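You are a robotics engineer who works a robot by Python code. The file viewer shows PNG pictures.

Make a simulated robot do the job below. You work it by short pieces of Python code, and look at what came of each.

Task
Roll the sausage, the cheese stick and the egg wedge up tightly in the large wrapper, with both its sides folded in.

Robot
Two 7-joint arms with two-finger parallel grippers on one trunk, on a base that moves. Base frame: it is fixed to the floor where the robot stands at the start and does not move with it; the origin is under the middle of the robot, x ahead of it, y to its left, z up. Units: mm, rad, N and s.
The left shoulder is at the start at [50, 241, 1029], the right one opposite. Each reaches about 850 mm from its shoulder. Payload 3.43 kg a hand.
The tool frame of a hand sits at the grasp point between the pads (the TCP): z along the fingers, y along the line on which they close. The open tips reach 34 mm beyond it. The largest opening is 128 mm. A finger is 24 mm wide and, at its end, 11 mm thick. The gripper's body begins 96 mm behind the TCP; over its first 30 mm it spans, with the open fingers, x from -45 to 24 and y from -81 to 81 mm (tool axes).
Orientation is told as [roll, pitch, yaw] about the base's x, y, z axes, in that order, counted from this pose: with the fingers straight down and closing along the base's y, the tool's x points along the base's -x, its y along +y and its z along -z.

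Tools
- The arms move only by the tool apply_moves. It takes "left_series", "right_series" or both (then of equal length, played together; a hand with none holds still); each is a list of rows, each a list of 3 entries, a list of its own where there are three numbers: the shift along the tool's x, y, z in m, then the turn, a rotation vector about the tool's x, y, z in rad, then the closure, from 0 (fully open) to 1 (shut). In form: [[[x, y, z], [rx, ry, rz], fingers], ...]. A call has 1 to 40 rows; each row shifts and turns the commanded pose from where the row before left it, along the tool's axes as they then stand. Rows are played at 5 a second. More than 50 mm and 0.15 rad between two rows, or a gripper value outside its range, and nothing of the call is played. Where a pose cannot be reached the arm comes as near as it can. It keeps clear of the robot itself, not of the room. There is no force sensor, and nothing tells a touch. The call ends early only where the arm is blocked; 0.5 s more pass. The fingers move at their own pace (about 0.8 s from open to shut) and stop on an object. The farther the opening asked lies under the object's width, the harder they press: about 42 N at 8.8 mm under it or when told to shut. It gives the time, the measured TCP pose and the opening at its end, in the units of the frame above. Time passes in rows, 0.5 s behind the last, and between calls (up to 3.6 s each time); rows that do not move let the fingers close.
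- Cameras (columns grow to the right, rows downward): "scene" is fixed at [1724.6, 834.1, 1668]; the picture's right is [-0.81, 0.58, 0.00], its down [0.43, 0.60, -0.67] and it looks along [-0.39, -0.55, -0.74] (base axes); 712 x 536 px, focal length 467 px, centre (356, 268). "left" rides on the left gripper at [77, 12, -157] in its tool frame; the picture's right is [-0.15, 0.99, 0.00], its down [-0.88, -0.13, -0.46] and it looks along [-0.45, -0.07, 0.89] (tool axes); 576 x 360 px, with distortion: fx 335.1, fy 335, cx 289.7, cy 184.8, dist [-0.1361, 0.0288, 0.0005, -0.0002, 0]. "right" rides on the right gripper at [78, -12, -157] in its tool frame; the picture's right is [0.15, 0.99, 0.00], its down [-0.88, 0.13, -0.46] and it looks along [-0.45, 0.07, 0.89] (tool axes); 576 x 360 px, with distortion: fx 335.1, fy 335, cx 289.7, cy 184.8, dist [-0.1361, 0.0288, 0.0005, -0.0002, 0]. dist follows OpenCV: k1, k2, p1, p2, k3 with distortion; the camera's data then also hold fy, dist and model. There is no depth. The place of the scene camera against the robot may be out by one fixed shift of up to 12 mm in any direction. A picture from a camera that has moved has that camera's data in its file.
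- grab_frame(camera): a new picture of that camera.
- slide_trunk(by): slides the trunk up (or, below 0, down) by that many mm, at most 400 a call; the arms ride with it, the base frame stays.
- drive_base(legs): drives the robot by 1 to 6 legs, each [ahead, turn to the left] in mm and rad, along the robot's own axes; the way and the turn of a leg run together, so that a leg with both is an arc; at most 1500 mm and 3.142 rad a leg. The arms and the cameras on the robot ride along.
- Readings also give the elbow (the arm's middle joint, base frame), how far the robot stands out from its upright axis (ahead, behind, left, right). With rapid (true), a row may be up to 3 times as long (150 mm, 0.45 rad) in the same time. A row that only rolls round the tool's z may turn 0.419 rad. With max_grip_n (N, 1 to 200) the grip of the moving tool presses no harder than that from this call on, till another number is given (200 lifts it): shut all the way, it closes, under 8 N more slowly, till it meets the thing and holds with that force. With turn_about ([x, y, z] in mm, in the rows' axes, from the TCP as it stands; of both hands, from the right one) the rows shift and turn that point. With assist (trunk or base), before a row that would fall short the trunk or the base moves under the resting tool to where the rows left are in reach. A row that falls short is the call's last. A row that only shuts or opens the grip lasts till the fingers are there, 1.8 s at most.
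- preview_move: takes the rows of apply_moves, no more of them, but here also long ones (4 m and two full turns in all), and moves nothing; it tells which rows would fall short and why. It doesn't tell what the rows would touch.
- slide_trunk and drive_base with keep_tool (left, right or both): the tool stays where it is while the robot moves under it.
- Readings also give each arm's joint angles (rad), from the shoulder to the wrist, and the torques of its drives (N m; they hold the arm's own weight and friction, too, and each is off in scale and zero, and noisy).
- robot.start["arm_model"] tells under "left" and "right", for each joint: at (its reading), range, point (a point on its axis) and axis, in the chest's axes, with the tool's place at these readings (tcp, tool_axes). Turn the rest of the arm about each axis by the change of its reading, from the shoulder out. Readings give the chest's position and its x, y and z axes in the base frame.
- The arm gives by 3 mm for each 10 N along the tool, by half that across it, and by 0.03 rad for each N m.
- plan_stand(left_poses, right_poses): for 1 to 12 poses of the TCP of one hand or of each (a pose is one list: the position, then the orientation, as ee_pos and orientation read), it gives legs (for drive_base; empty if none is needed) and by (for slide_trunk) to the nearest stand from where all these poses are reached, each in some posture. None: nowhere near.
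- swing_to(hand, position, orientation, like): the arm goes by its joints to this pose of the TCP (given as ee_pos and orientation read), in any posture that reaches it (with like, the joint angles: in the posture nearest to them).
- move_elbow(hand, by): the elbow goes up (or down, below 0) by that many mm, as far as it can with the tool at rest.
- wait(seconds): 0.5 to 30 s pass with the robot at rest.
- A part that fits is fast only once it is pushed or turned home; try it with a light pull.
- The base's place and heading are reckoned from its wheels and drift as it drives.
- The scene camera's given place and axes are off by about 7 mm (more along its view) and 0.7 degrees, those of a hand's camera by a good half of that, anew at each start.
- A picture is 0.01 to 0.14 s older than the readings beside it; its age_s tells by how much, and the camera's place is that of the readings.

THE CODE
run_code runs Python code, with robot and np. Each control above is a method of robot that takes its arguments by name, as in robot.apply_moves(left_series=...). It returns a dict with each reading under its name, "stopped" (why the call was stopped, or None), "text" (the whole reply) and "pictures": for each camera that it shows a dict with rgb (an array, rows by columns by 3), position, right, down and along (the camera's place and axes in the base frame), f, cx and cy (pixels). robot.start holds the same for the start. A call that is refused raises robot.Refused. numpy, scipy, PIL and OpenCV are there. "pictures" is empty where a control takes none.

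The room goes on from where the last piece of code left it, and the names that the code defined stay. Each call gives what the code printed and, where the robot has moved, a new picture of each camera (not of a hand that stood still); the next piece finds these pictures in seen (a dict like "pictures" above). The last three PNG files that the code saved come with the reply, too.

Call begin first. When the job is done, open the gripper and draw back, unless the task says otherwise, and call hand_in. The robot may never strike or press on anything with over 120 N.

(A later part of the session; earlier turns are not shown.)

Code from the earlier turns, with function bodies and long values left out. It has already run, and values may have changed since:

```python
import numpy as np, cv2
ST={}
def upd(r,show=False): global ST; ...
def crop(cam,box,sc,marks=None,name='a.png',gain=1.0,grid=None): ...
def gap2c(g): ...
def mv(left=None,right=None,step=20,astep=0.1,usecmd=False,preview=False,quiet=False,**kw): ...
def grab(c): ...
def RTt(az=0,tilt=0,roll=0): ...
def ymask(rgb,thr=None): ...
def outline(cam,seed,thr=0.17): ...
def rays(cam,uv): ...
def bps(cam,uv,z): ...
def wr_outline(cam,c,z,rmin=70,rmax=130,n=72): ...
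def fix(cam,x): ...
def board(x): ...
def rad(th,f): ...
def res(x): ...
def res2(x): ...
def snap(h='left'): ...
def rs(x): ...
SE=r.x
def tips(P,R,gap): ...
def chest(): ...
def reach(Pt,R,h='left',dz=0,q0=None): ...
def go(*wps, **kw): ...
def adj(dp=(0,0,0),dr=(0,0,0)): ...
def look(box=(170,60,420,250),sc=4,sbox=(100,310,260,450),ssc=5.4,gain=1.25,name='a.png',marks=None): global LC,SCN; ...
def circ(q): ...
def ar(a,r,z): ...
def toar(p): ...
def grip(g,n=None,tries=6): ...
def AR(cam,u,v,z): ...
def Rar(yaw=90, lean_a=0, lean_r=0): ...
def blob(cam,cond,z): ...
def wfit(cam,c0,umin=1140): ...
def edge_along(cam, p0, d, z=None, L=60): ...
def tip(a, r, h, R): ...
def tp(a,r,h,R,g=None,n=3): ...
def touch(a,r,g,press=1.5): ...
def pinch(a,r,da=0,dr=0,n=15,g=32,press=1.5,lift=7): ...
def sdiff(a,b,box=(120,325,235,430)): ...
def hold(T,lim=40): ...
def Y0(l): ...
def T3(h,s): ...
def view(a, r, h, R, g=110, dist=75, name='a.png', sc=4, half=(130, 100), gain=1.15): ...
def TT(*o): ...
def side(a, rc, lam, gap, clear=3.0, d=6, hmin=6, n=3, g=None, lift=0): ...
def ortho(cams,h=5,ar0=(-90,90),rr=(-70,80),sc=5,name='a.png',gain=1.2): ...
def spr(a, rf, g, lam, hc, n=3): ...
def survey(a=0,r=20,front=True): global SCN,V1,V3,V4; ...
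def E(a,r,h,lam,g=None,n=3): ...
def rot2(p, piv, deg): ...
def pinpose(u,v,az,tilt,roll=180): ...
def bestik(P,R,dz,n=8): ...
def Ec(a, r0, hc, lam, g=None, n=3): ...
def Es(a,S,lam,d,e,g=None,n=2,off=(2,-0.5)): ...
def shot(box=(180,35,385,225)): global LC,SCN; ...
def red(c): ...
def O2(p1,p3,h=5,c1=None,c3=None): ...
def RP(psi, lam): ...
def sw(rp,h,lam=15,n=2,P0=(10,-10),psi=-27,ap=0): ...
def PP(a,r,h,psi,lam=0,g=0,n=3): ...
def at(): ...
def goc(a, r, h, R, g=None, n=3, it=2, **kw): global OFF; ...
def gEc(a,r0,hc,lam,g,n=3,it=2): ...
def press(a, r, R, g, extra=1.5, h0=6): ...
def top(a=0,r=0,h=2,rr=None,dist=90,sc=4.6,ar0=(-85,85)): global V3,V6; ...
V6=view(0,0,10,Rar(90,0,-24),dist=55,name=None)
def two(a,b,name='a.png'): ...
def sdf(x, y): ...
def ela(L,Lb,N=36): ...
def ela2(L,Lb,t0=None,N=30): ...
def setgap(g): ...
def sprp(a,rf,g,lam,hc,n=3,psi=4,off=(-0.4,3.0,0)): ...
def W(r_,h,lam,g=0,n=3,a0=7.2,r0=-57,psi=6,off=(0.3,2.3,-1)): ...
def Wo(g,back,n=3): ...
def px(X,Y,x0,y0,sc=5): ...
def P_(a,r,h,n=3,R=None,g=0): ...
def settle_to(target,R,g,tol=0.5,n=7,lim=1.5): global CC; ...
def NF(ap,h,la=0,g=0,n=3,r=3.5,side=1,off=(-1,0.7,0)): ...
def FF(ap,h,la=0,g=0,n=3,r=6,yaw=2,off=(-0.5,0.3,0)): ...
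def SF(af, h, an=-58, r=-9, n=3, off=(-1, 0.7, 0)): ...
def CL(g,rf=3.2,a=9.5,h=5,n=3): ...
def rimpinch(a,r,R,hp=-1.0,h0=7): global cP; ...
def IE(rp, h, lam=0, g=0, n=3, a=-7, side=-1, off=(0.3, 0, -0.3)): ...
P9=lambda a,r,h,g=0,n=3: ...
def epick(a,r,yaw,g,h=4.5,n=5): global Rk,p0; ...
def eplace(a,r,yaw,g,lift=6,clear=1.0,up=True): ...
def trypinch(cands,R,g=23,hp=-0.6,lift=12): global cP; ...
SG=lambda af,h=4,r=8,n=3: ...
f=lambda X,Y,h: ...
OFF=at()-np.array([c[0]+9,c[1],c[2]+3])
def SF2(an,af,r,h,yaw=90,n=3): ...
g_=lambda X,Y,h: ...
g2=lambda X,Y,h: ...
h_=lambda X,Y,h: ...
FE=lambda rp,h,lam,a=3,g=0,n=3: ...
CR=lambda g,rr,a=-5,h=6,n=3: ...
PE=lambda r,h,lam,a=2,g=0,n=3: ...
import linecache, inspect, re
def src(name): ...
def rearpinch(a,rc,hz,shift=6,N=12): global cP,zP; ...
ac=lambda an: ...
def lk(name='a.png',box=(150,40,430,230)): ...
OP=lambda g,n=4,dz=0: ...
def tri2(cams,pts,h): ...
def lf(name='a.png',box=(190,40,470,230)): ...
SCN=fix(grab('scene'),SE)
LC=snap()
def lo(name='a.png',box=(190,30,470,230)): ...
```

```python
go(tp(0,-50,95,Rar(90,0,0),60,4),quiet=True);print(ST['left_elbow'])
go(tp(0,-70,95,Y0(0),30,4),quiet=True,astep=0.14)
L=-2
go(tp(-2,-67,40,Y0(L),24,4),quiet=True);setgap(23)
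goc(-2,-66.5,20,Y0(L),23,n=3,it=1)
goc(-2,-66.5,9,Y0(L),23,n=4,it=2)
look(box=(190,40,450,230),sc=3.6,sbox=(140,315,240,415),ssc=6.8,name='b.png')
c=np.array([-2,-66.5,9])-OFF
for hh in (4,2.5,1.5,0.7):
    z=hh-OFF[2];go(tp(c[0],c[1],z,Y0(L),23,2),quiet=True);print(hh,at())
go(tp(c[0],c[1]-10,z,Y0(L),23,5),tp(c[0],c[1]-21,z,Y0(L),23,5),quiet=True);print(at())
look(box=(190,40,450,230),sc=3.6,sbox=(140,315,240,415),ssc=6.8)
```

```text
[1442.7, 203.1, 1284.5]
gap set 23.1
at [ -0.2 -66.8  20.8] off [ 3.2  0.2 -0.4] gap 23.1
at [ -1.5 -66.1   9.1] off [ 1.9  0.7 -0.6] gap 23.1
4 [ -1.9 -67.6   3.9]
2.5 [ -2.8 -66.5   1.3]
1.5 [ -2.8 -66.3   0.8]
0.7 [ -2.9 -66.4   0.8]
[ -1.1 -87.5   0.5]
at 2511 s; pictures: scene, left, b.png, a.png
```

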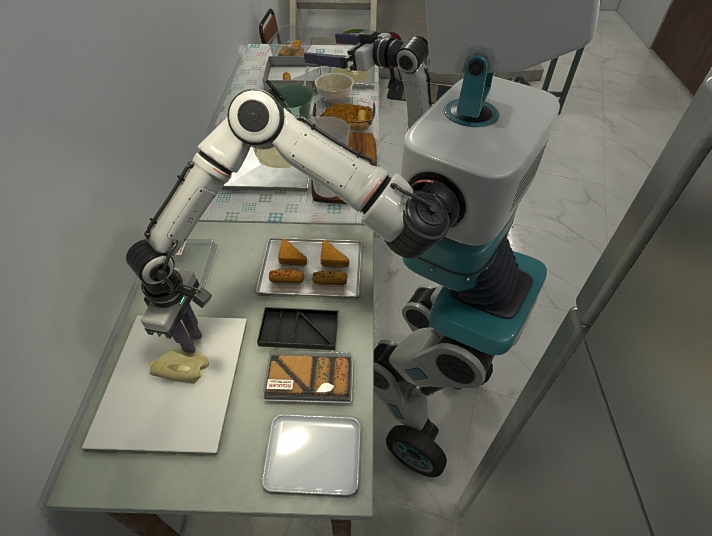

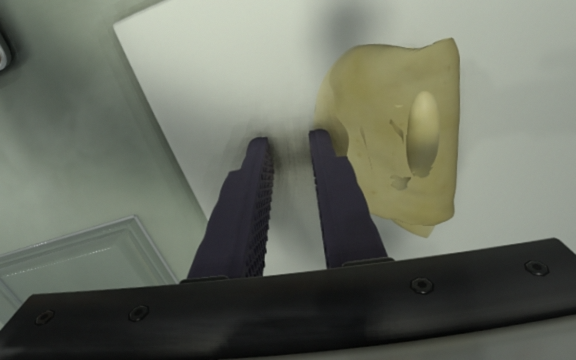

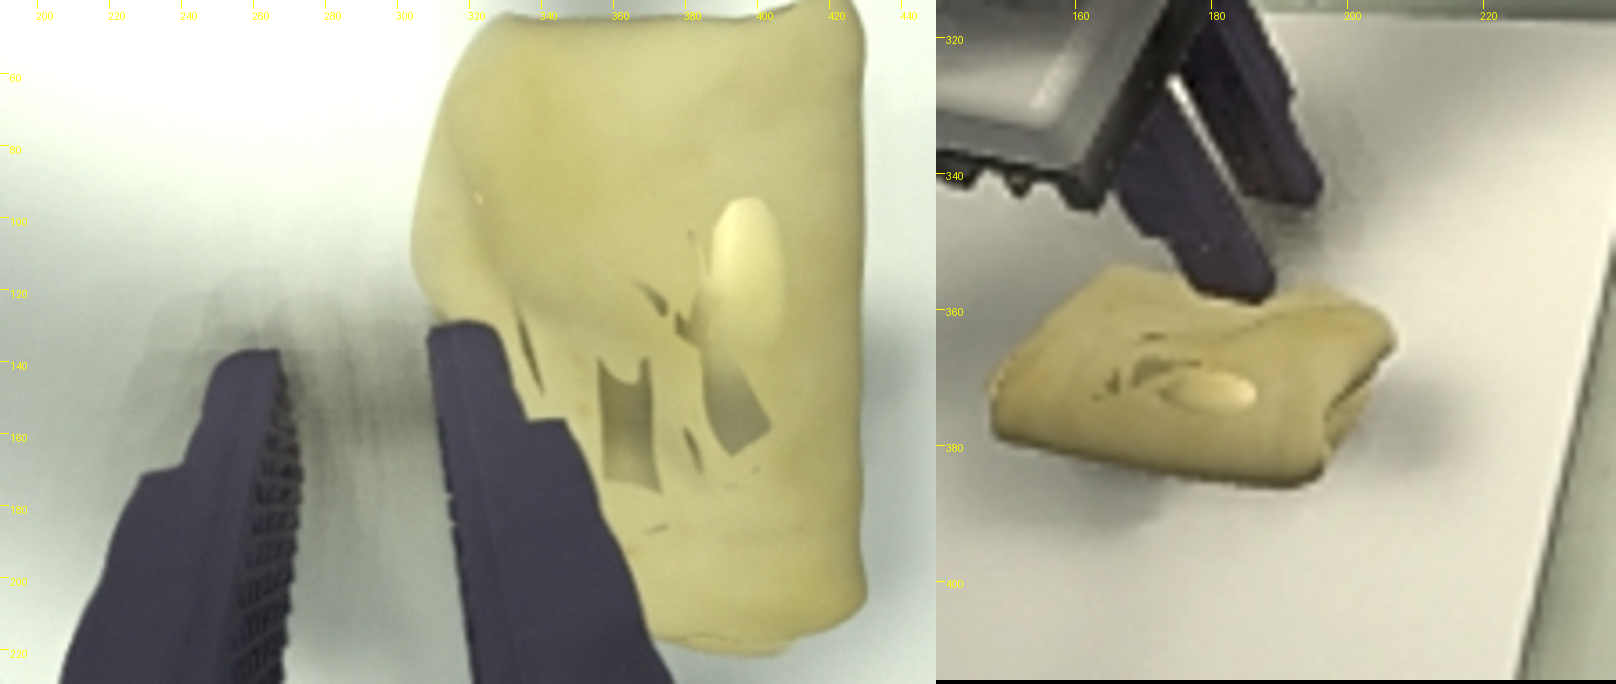

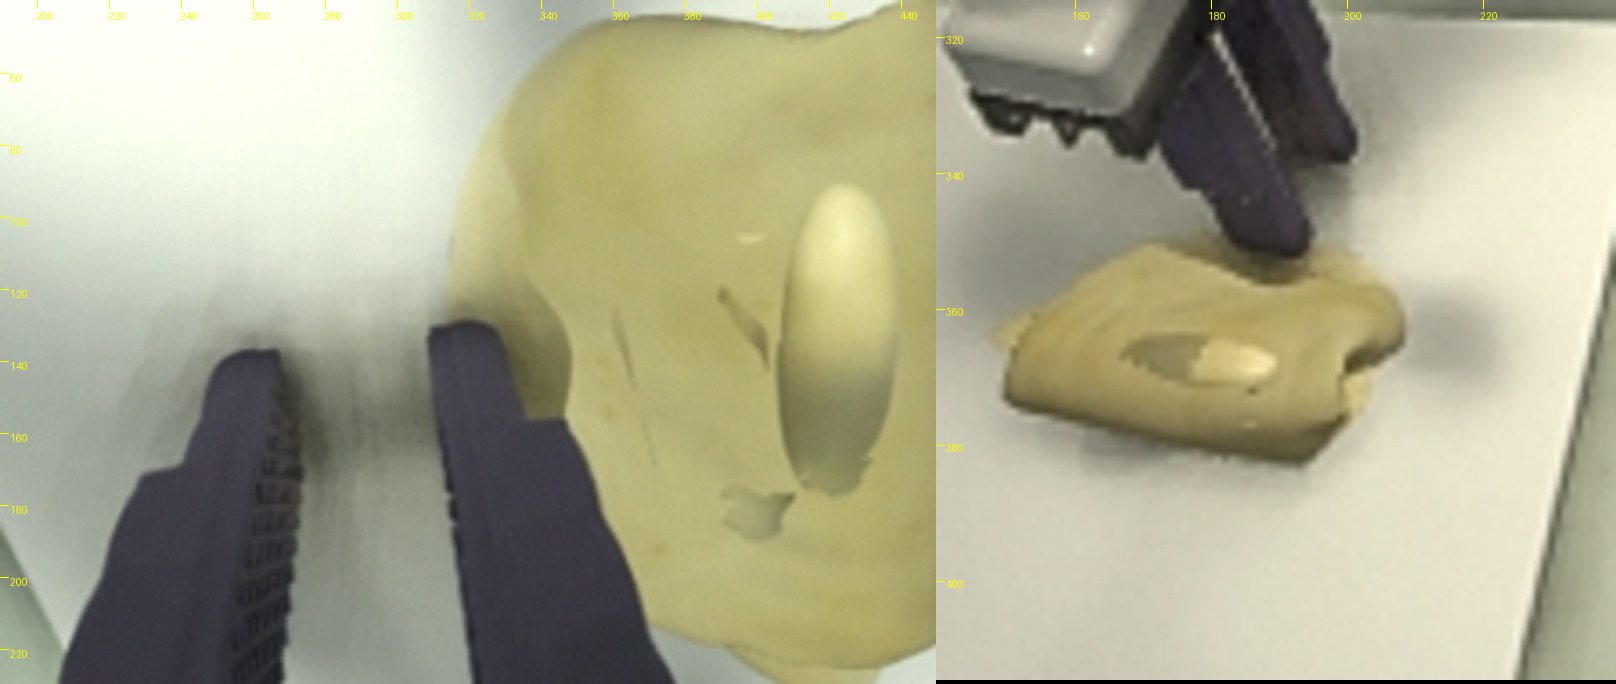

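```python
go(tp(c[0],c[1]-21,12,Y0(0),23,3),tp(c[0],c[1]-15,45,Y0(0),80,3),quiet=True)
look(box=(200,10,490,220),sc=3.3,sbox=(140,315,240,415),ssc=6.8)
ortho([LC],h=3,rr=(-100,30),ar0=(-70,70),sc=6,name='b.png')
```

```text
at 2512 s; pictures: scene, left, a.png, b.png
```

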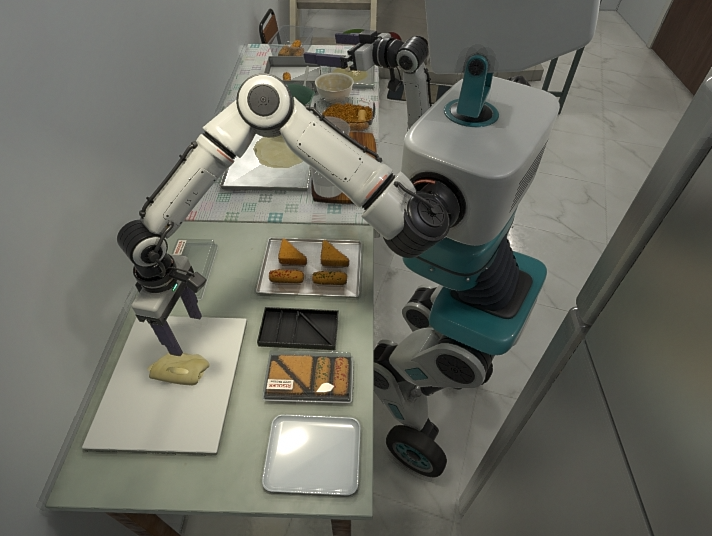

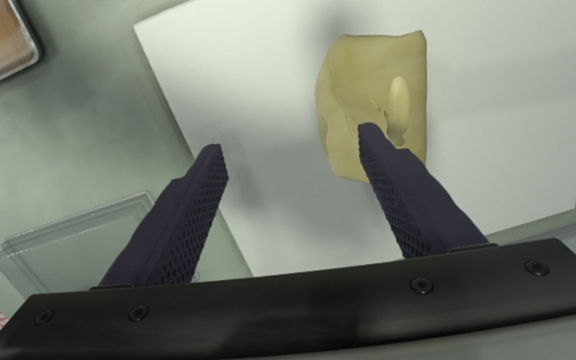

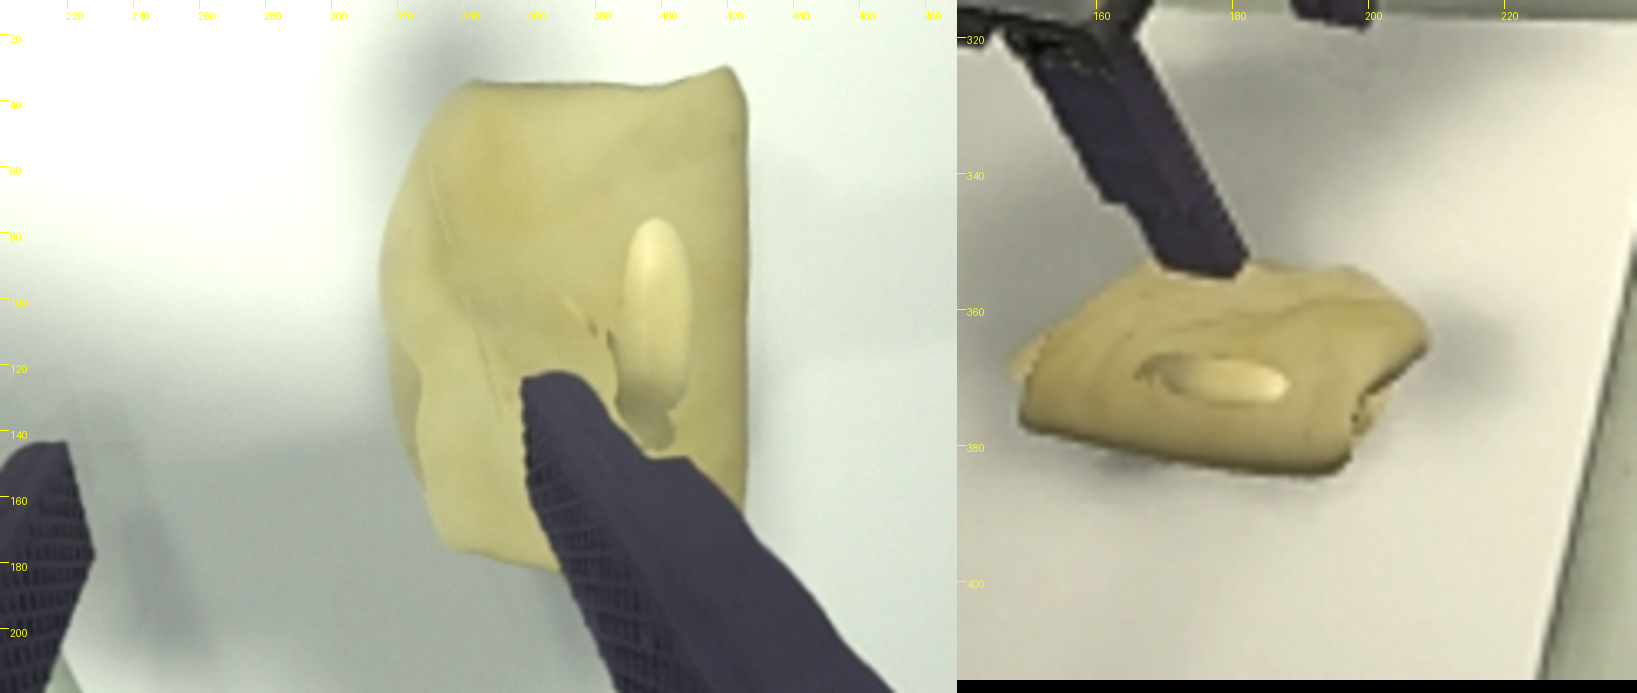

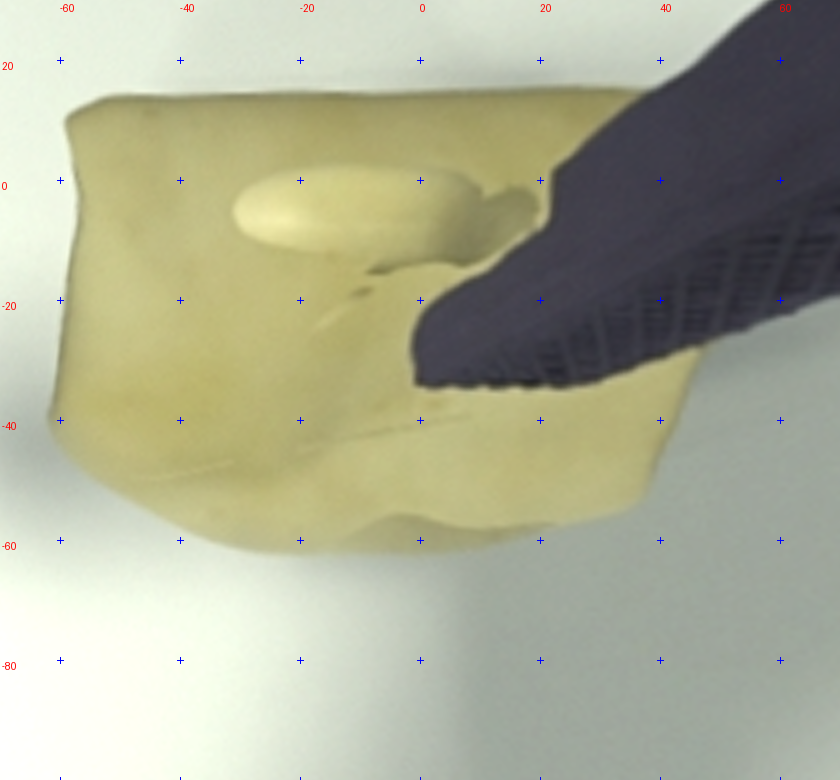

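```python
L=3
go(tp(-2,-61,30,Y0(L),24,4),quiet=True);setgap(23)
goc(-2,-61,9,Y0(L),23,n=4,it=2)
c=np.array([-2,-61,9])-OFF
for hh in (4,1.5,0,-1):
    z=hh-OFF[2];go(tp(c[0],c[1],z,Y0(L),23,2),quiet=True);print(hh,at())
go(tp(c[0],c[1]+4.5,z,Y0(3),14,3),tp(c[0],c[1]+4.5,z,Y0(3),13,2),quiet=True,max_grip_n=15);print(at(),ST['left_finger_gap'])
go(tp(c[0],c[1]+5,z,Y0(2),12,2),tp(c[0],c[1]+6,z,Y0(2),6,3),quiet=True,max_grip_n=15);print(at(),ST['left_finger_gap'])
look(box=(210,60,440,220),sc=4,sbox=(140,315,240,415),ssc=6.8,name='b.png')
go(tp(c[0],c[1]+7,z,Y0(2),0,3),tp(c[0],c[1]+7,z,Y0(2),0,2),quiet=True,max_grip_n=15);print(at(),ST['left_finger_gap'])
go(tp(c[0],c[1]+8,20,Y0(0),0,3),quiet=True);print('up',at(),ST['left_finger_gap'])
lo()
```

```text
gap set 23.4
at [ -1.9 -60.6   8.2] off [ 2.1  0.4 -1.5] gap 23.4
4 [ -3.  -59.8   5.2]
1.5 [ -2.9 -60.6   3.5]
0 [ -2.6 -60.9   1.3]
-1 [ -2.4 -61.    1. ]
[ -2.4 -56.1   0.4] 13.4
[ -2.8 -54.4   0.9] 6.2
[ -3.  -55.3   2.8] 0.0
up [ -2.  -53.1  19. ] 0.0
at 2531 s; pictures: scene, left, b.png, a.png
```

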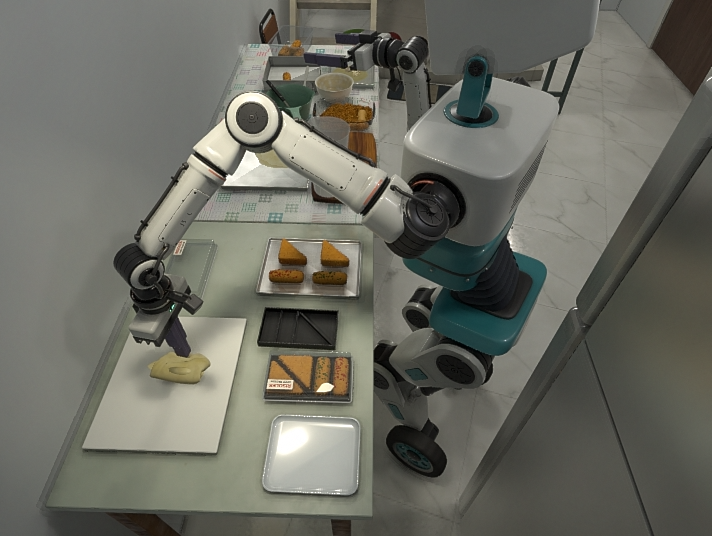

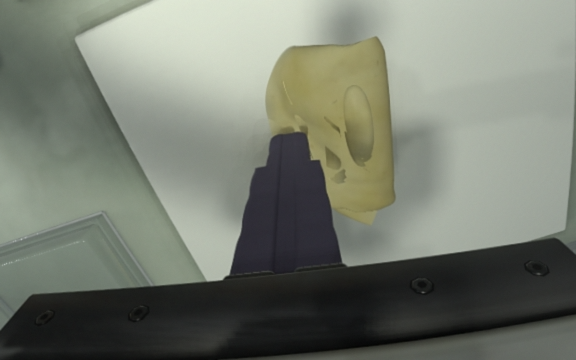

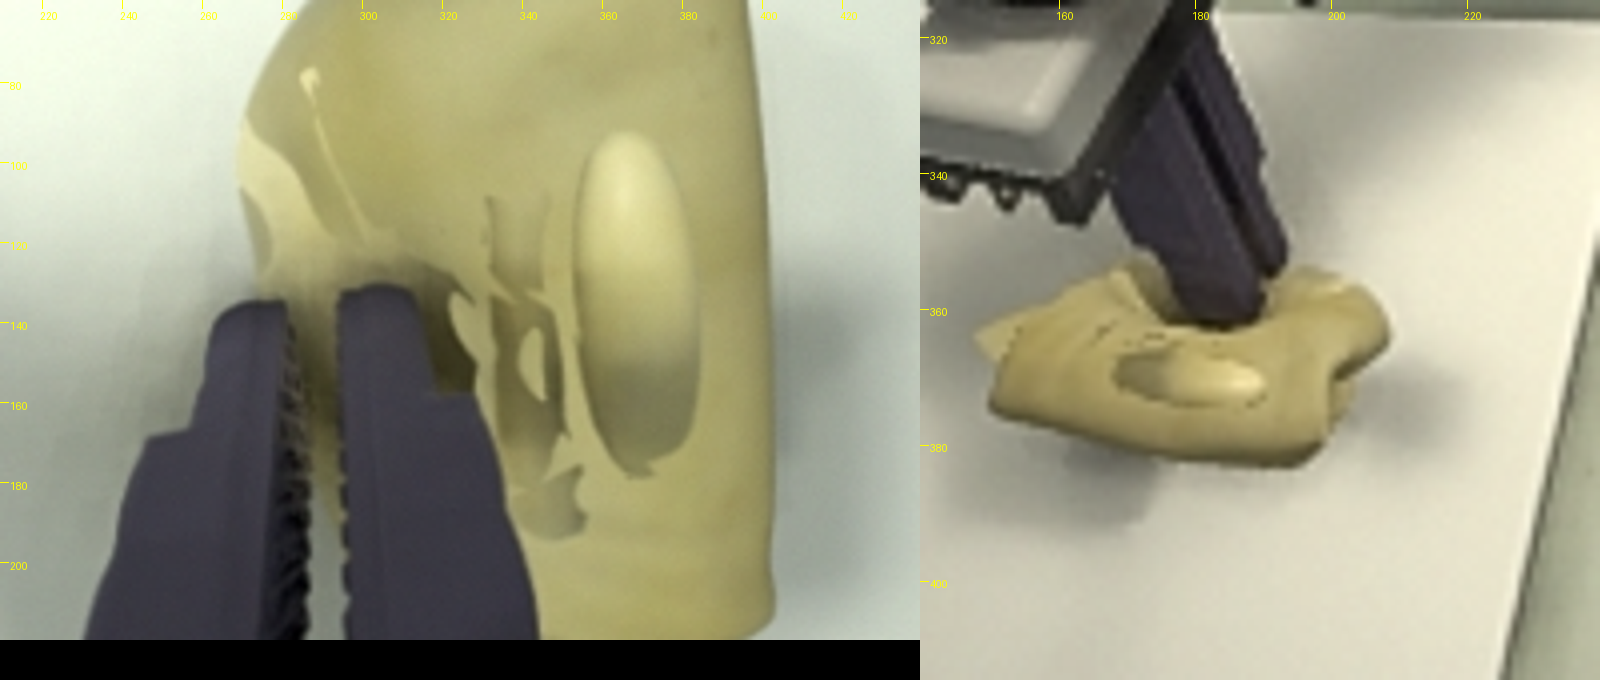

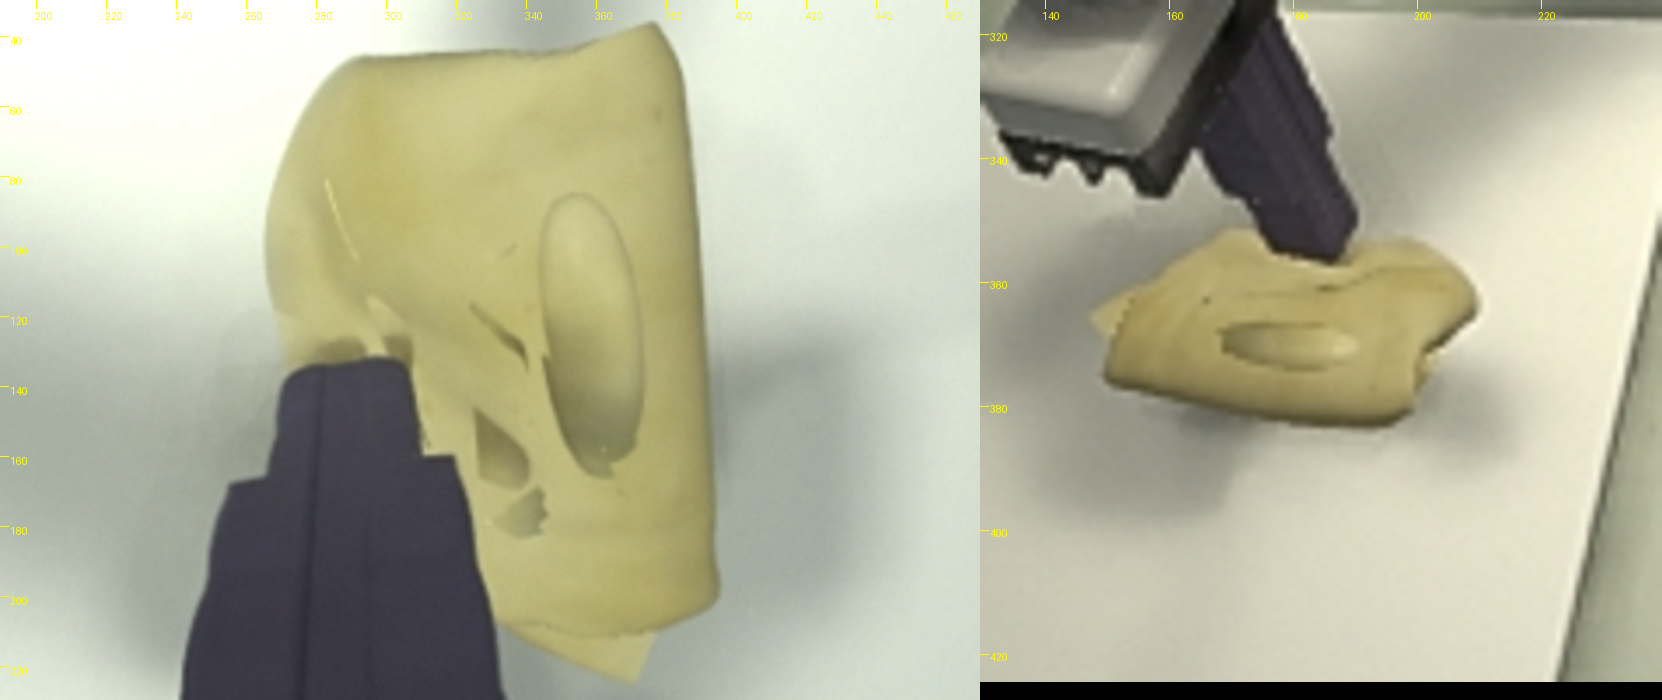

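```python
print(src('trypinch')[1])
ks=sorted([k for k in linecache.cache if re.match(r'code\d+$',k)],key=lambda k:int(k[4:]))
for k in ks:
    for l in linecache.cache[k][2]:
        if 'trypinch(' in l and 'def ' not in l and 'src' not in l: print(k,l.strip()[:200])
go(tp(0,-55,60,Y0(0),30,4),tp(0,-55,95,Y0(0),60,3),quiet=True,max_grip_n=200)
go(tp(0,-45,95,Rar(90,0,0),110,4),quiet=True,astep=0.14)
top(a=-3,r=-35,h=4,rr=(-90,30),sc=5.5,ar0=(-75,70))
```

```text
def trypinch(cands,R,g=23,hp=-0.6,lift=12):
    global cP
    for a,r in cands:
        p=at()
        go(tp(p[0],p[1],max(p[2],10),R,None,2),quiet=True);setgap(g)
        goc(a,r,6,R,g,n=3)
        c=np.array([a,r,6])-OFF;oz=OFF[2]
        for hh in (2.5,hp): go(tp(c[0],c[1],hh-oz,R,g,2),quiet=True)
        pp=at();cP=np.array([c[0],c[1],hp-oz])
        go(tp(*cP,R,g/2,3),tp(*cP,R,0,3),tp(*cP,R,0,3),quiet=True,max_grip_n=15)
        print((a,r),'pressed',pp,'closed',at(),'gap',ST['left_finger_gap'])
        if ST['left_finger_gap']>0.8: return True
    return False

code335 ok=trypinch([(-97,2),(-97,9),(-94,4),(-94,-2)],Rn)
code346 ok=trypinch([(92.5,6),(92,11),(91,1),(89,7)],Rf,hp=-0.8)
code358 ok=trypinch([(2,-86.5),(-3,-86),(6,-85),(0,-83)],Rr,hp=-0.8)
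at 2538 s; pictures: scene, left, a.png
```

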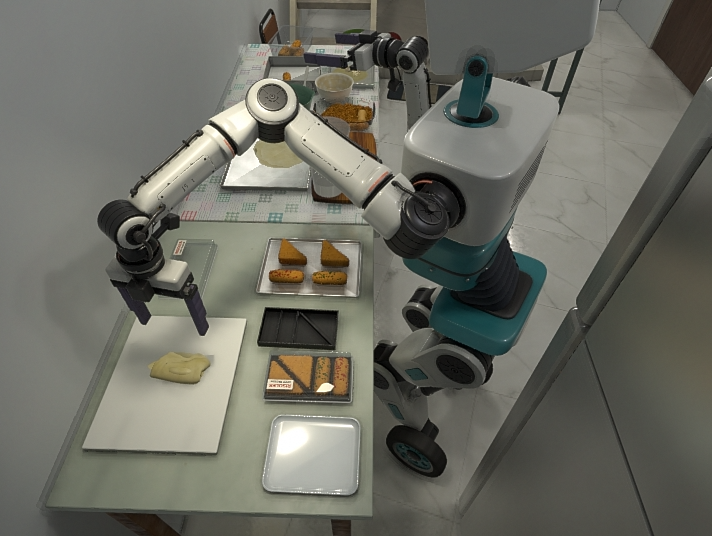

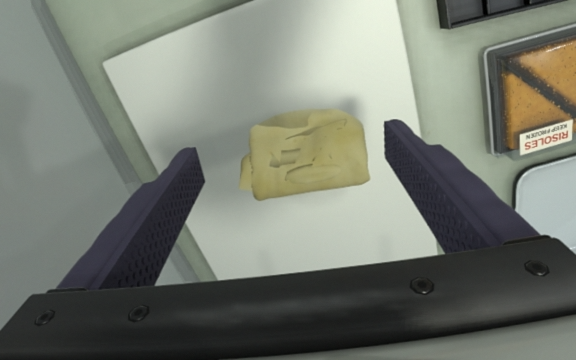

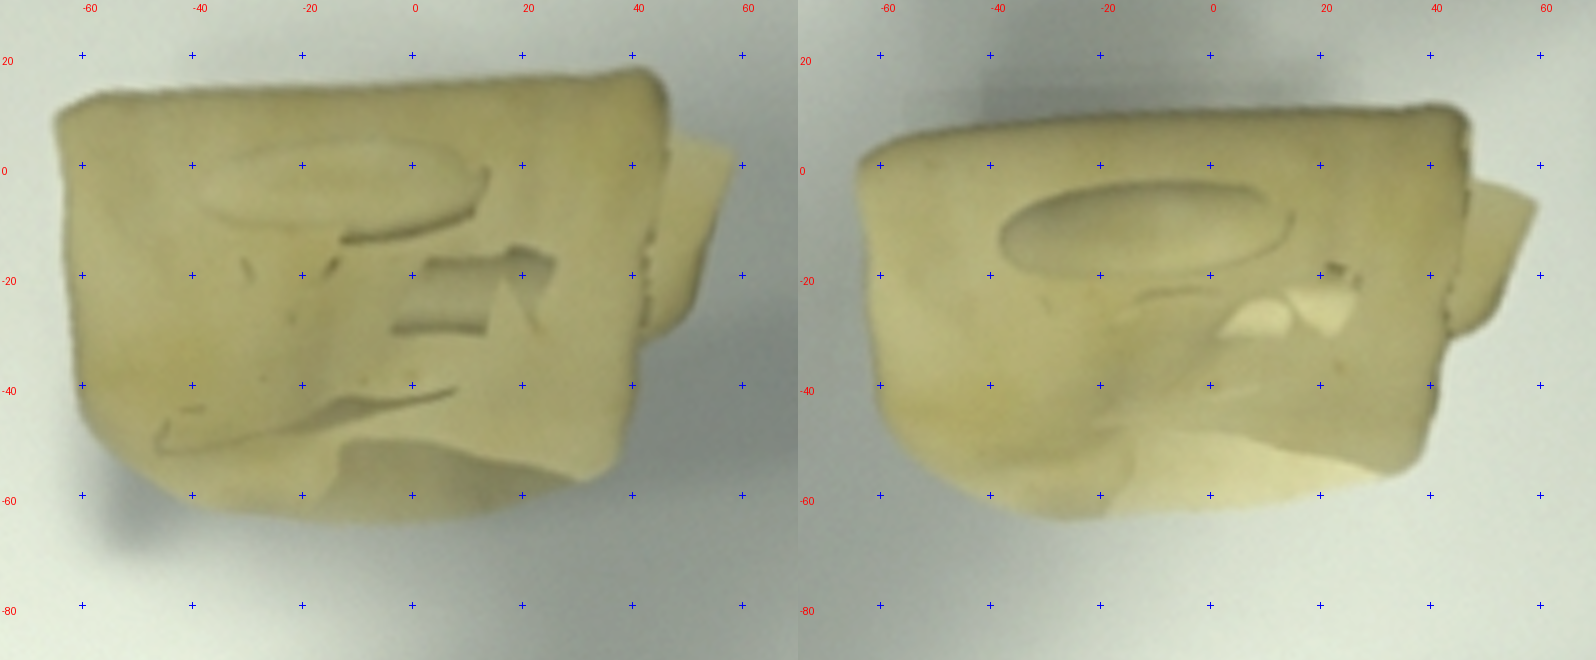

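```python
go(tp(6,-60,95,Y0(0),30,4),quiet=True,astep=0.14)
L=3
go(tp(7,-63,30,Y0(L),24,4),quiet=True);setgap(23)
goc(7,-63,9,Y0(L),23,n=4,it=2)
c=np.array([7,-63,9])-OFF
for hh in (4,1.5,0,-1.3):
    z=hh-OFF[2];go(tp(c[0],c[1],z,Y0(L),23,2),quiet=True);print(hh,at())
go(tp(c[0],c[1]+1,z,Y0(3),14,3),tp(c[0],c[1]+1,z,Y0(3),13,2),quiet=True,max_grip_n=15);print(at(),ST['left_finger_gap'])
look(box=(210,60,440,220),sc=4,sbox=(140,315,240,415),ssc=6.8,name='b.png')
go(tp(c[0],c[1]+1,z,Y0(2),12,2),tp(c[0],c[1]+1,z,Y0(2),6,3),tp(c[0],c[1]+1,z,Y0(2),0,3),tp(c[0],c[1]+1,z,Y0(2),0,2),quiet=True,max_grip_n=15);print(at(),ST['left_finger_gap'])
go(tp(c[0],c[1]+6,20,Y0(0),0,3),quiet=True);print('up',at(),ST['left_finger_gap'])
lo()
```

```text
gap set 23.2
at [  6.8 -61.3  10. ] off [ 2.   1.5 -2. ] gap 23.2
4 [  6.5 -63.5   4.5]
1.5 [  6.9 -64.4   1.4]
0 [  7.  -63.3   0.6]
-1.3 [  6.9 -63.2   0.3]
[  5.3 -62.7  -0.2] 17.2
[  7.  -64.   -1.1] 1.5
up [  6.3 -57.8  18.5] 1.5
at 2561 s; pictures: scene, left, b.png, a.png
```

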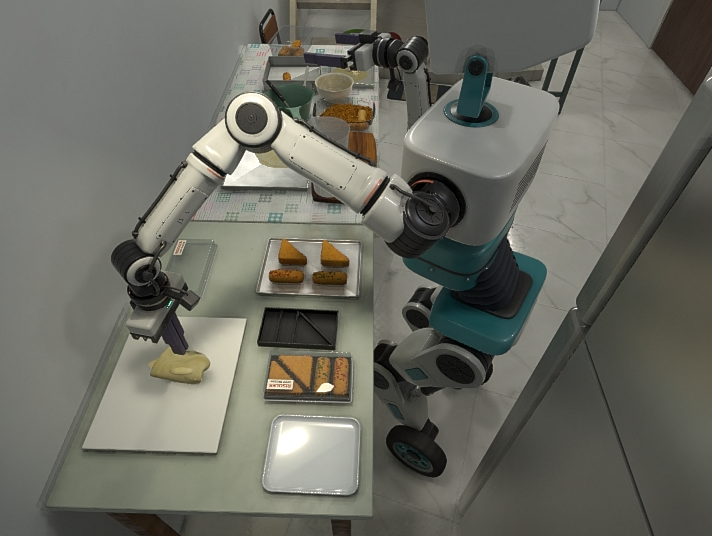

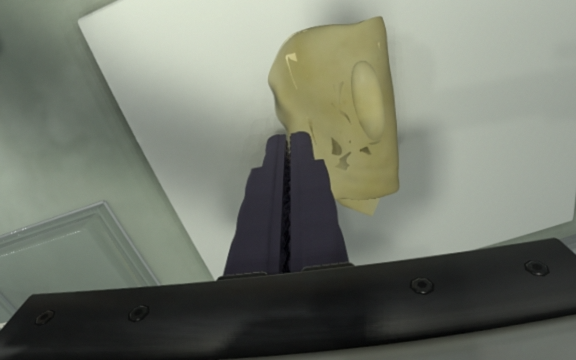

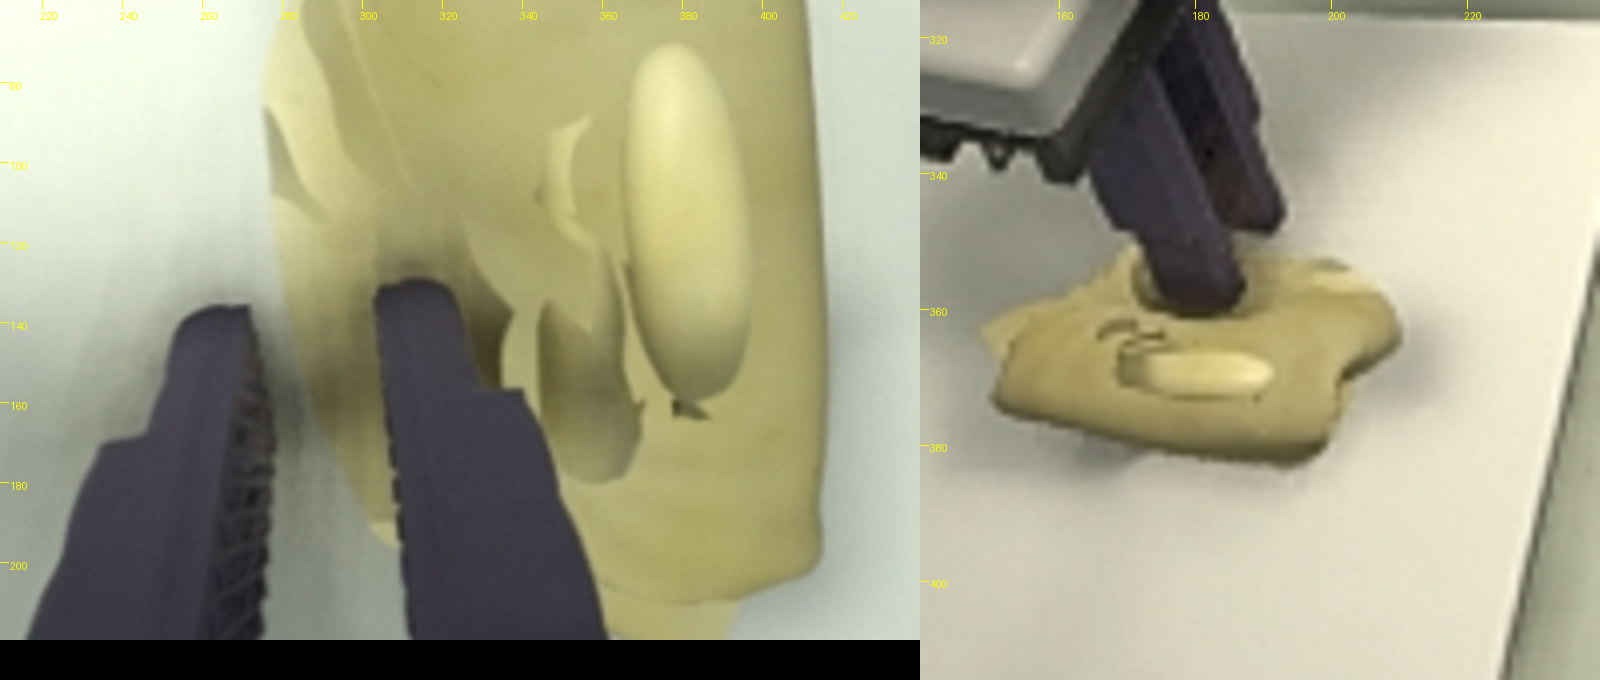

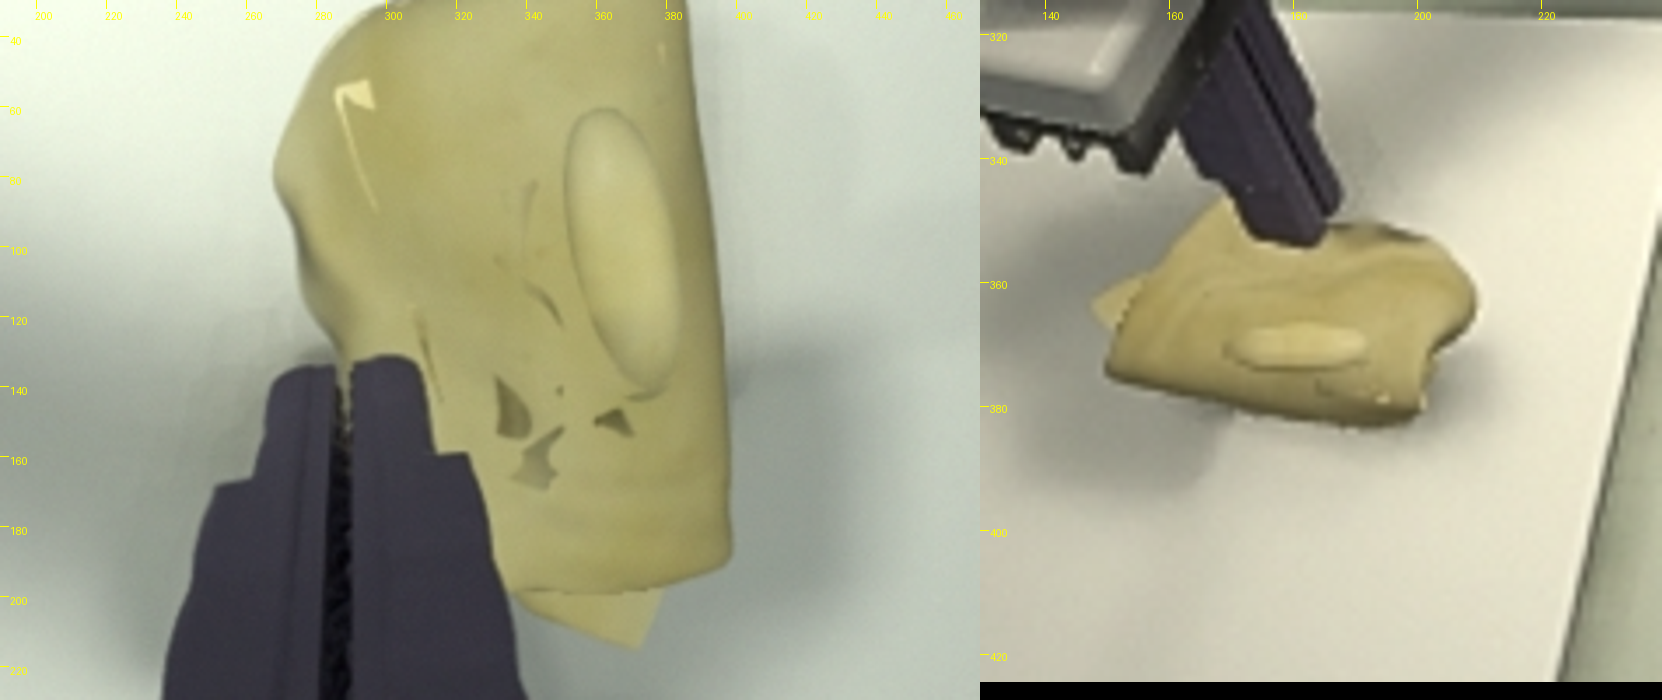

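```python
oP=(1.5,0.0,-1.0)
go(PE(-50,38,0,4),PE(-36,56,0,3),PE(-16,69,0,2),PE(6,74,0,1),quiet=True);print(at(),ST['left_finger_gap'])
lk('b.png',box=(130,30,410,230))
go(PE(30,69,0,0),PE(52,56,-3,-1),PE(68,39,-8,-2),PE(79,22,-12,-2),quiet=True);print(at(),ST['left_finger_gap'])
look(box=(60,30,360,250),sc=3.2,sbox=(120,325,230,440),ssc=6.2)
```

```text
[ 0.9  6.1 74.3] 1.5
[-1.2 80.  21.4] 1.5
at 2567 s; pictures: scene, left, b.png, a.png
```

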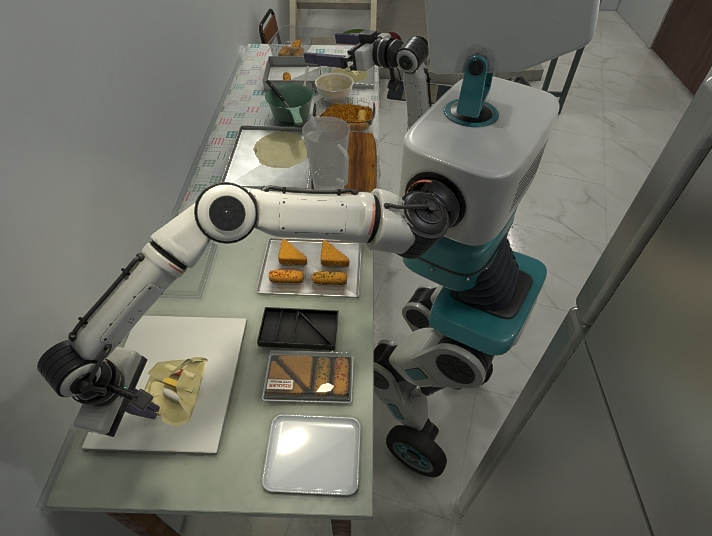

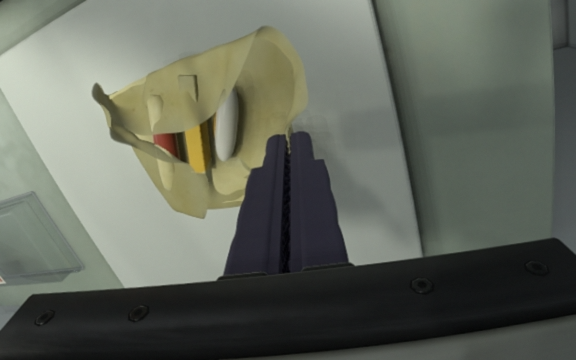

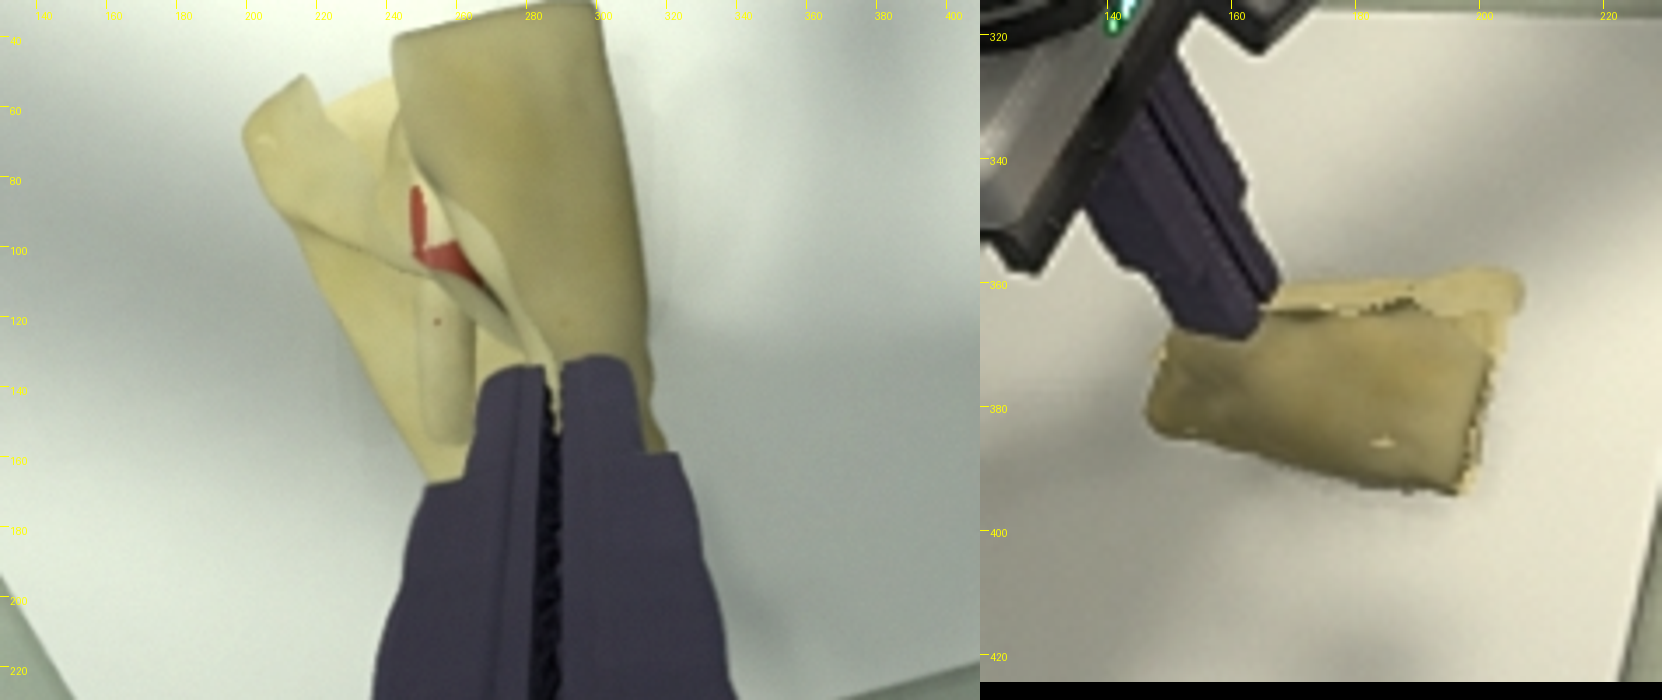

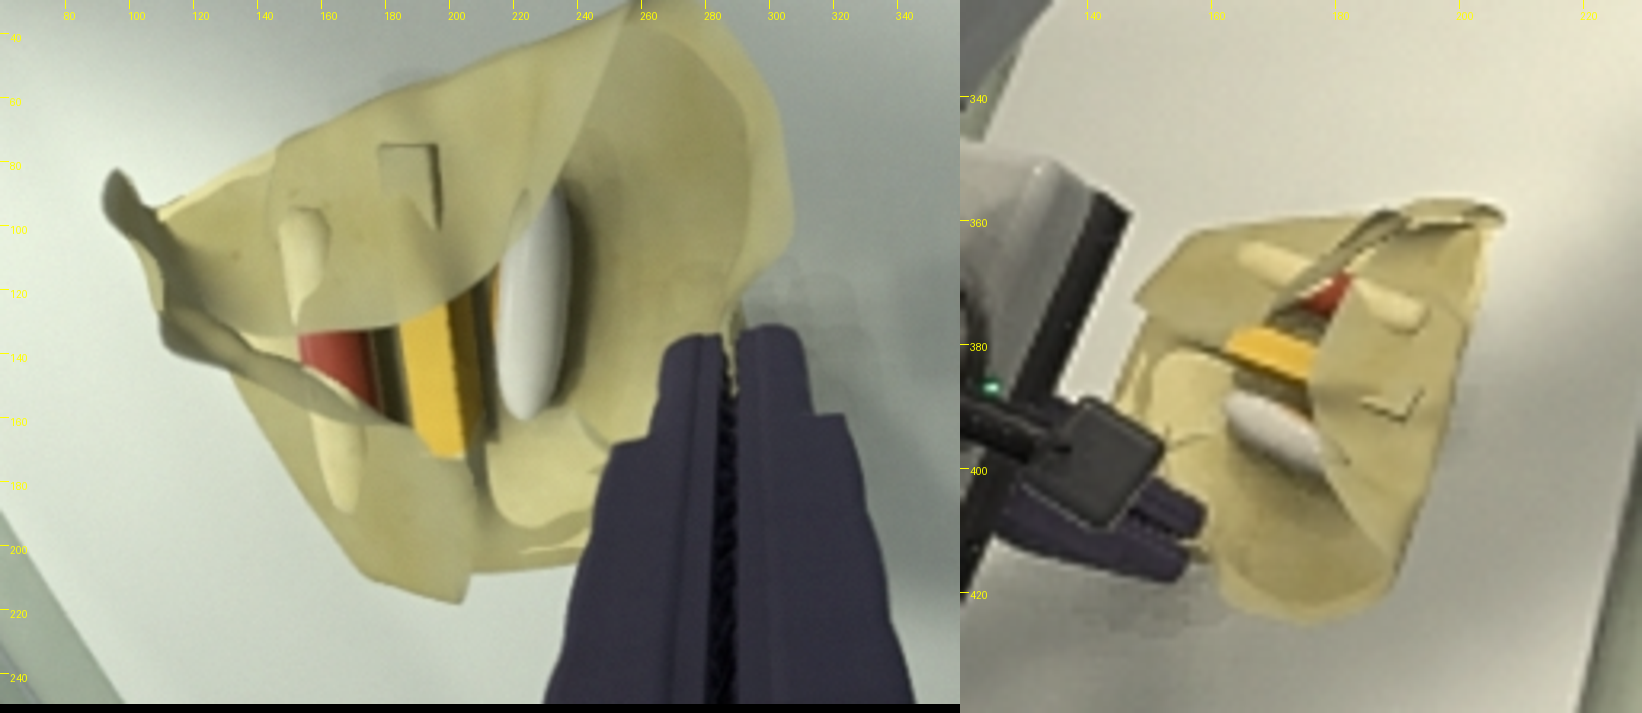

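```python
go(PE(84,12,-12,-2),quiet=True)
go(PE(85,12,-12,-2,g=12),PE(88,14,-12,-2,g=16),PE(96,35,-8,-2,g=16),quiet=True)
go(tp(0,50,95,Y0(0),110,4),quiet=True)
go(tp(0,10,95,Rar(90,0,0),110,4),quiet=True,astep=0.14)
top(a=-5,r=10,h=5,rr=(-100,110),sc=4.8,ar0=(-85,75))
crop(V6,(150,30,430,270),4,name='b.png',gain=1.2,grid=20)
SCN=fix(grab('scene'),SE);crop(SCN,(120,330,230,440),8,name='c.png',gain=1.15,grid=20)
```

```text
at 2578 s; pictures: scene, left, a.png, b.png, c.png
```

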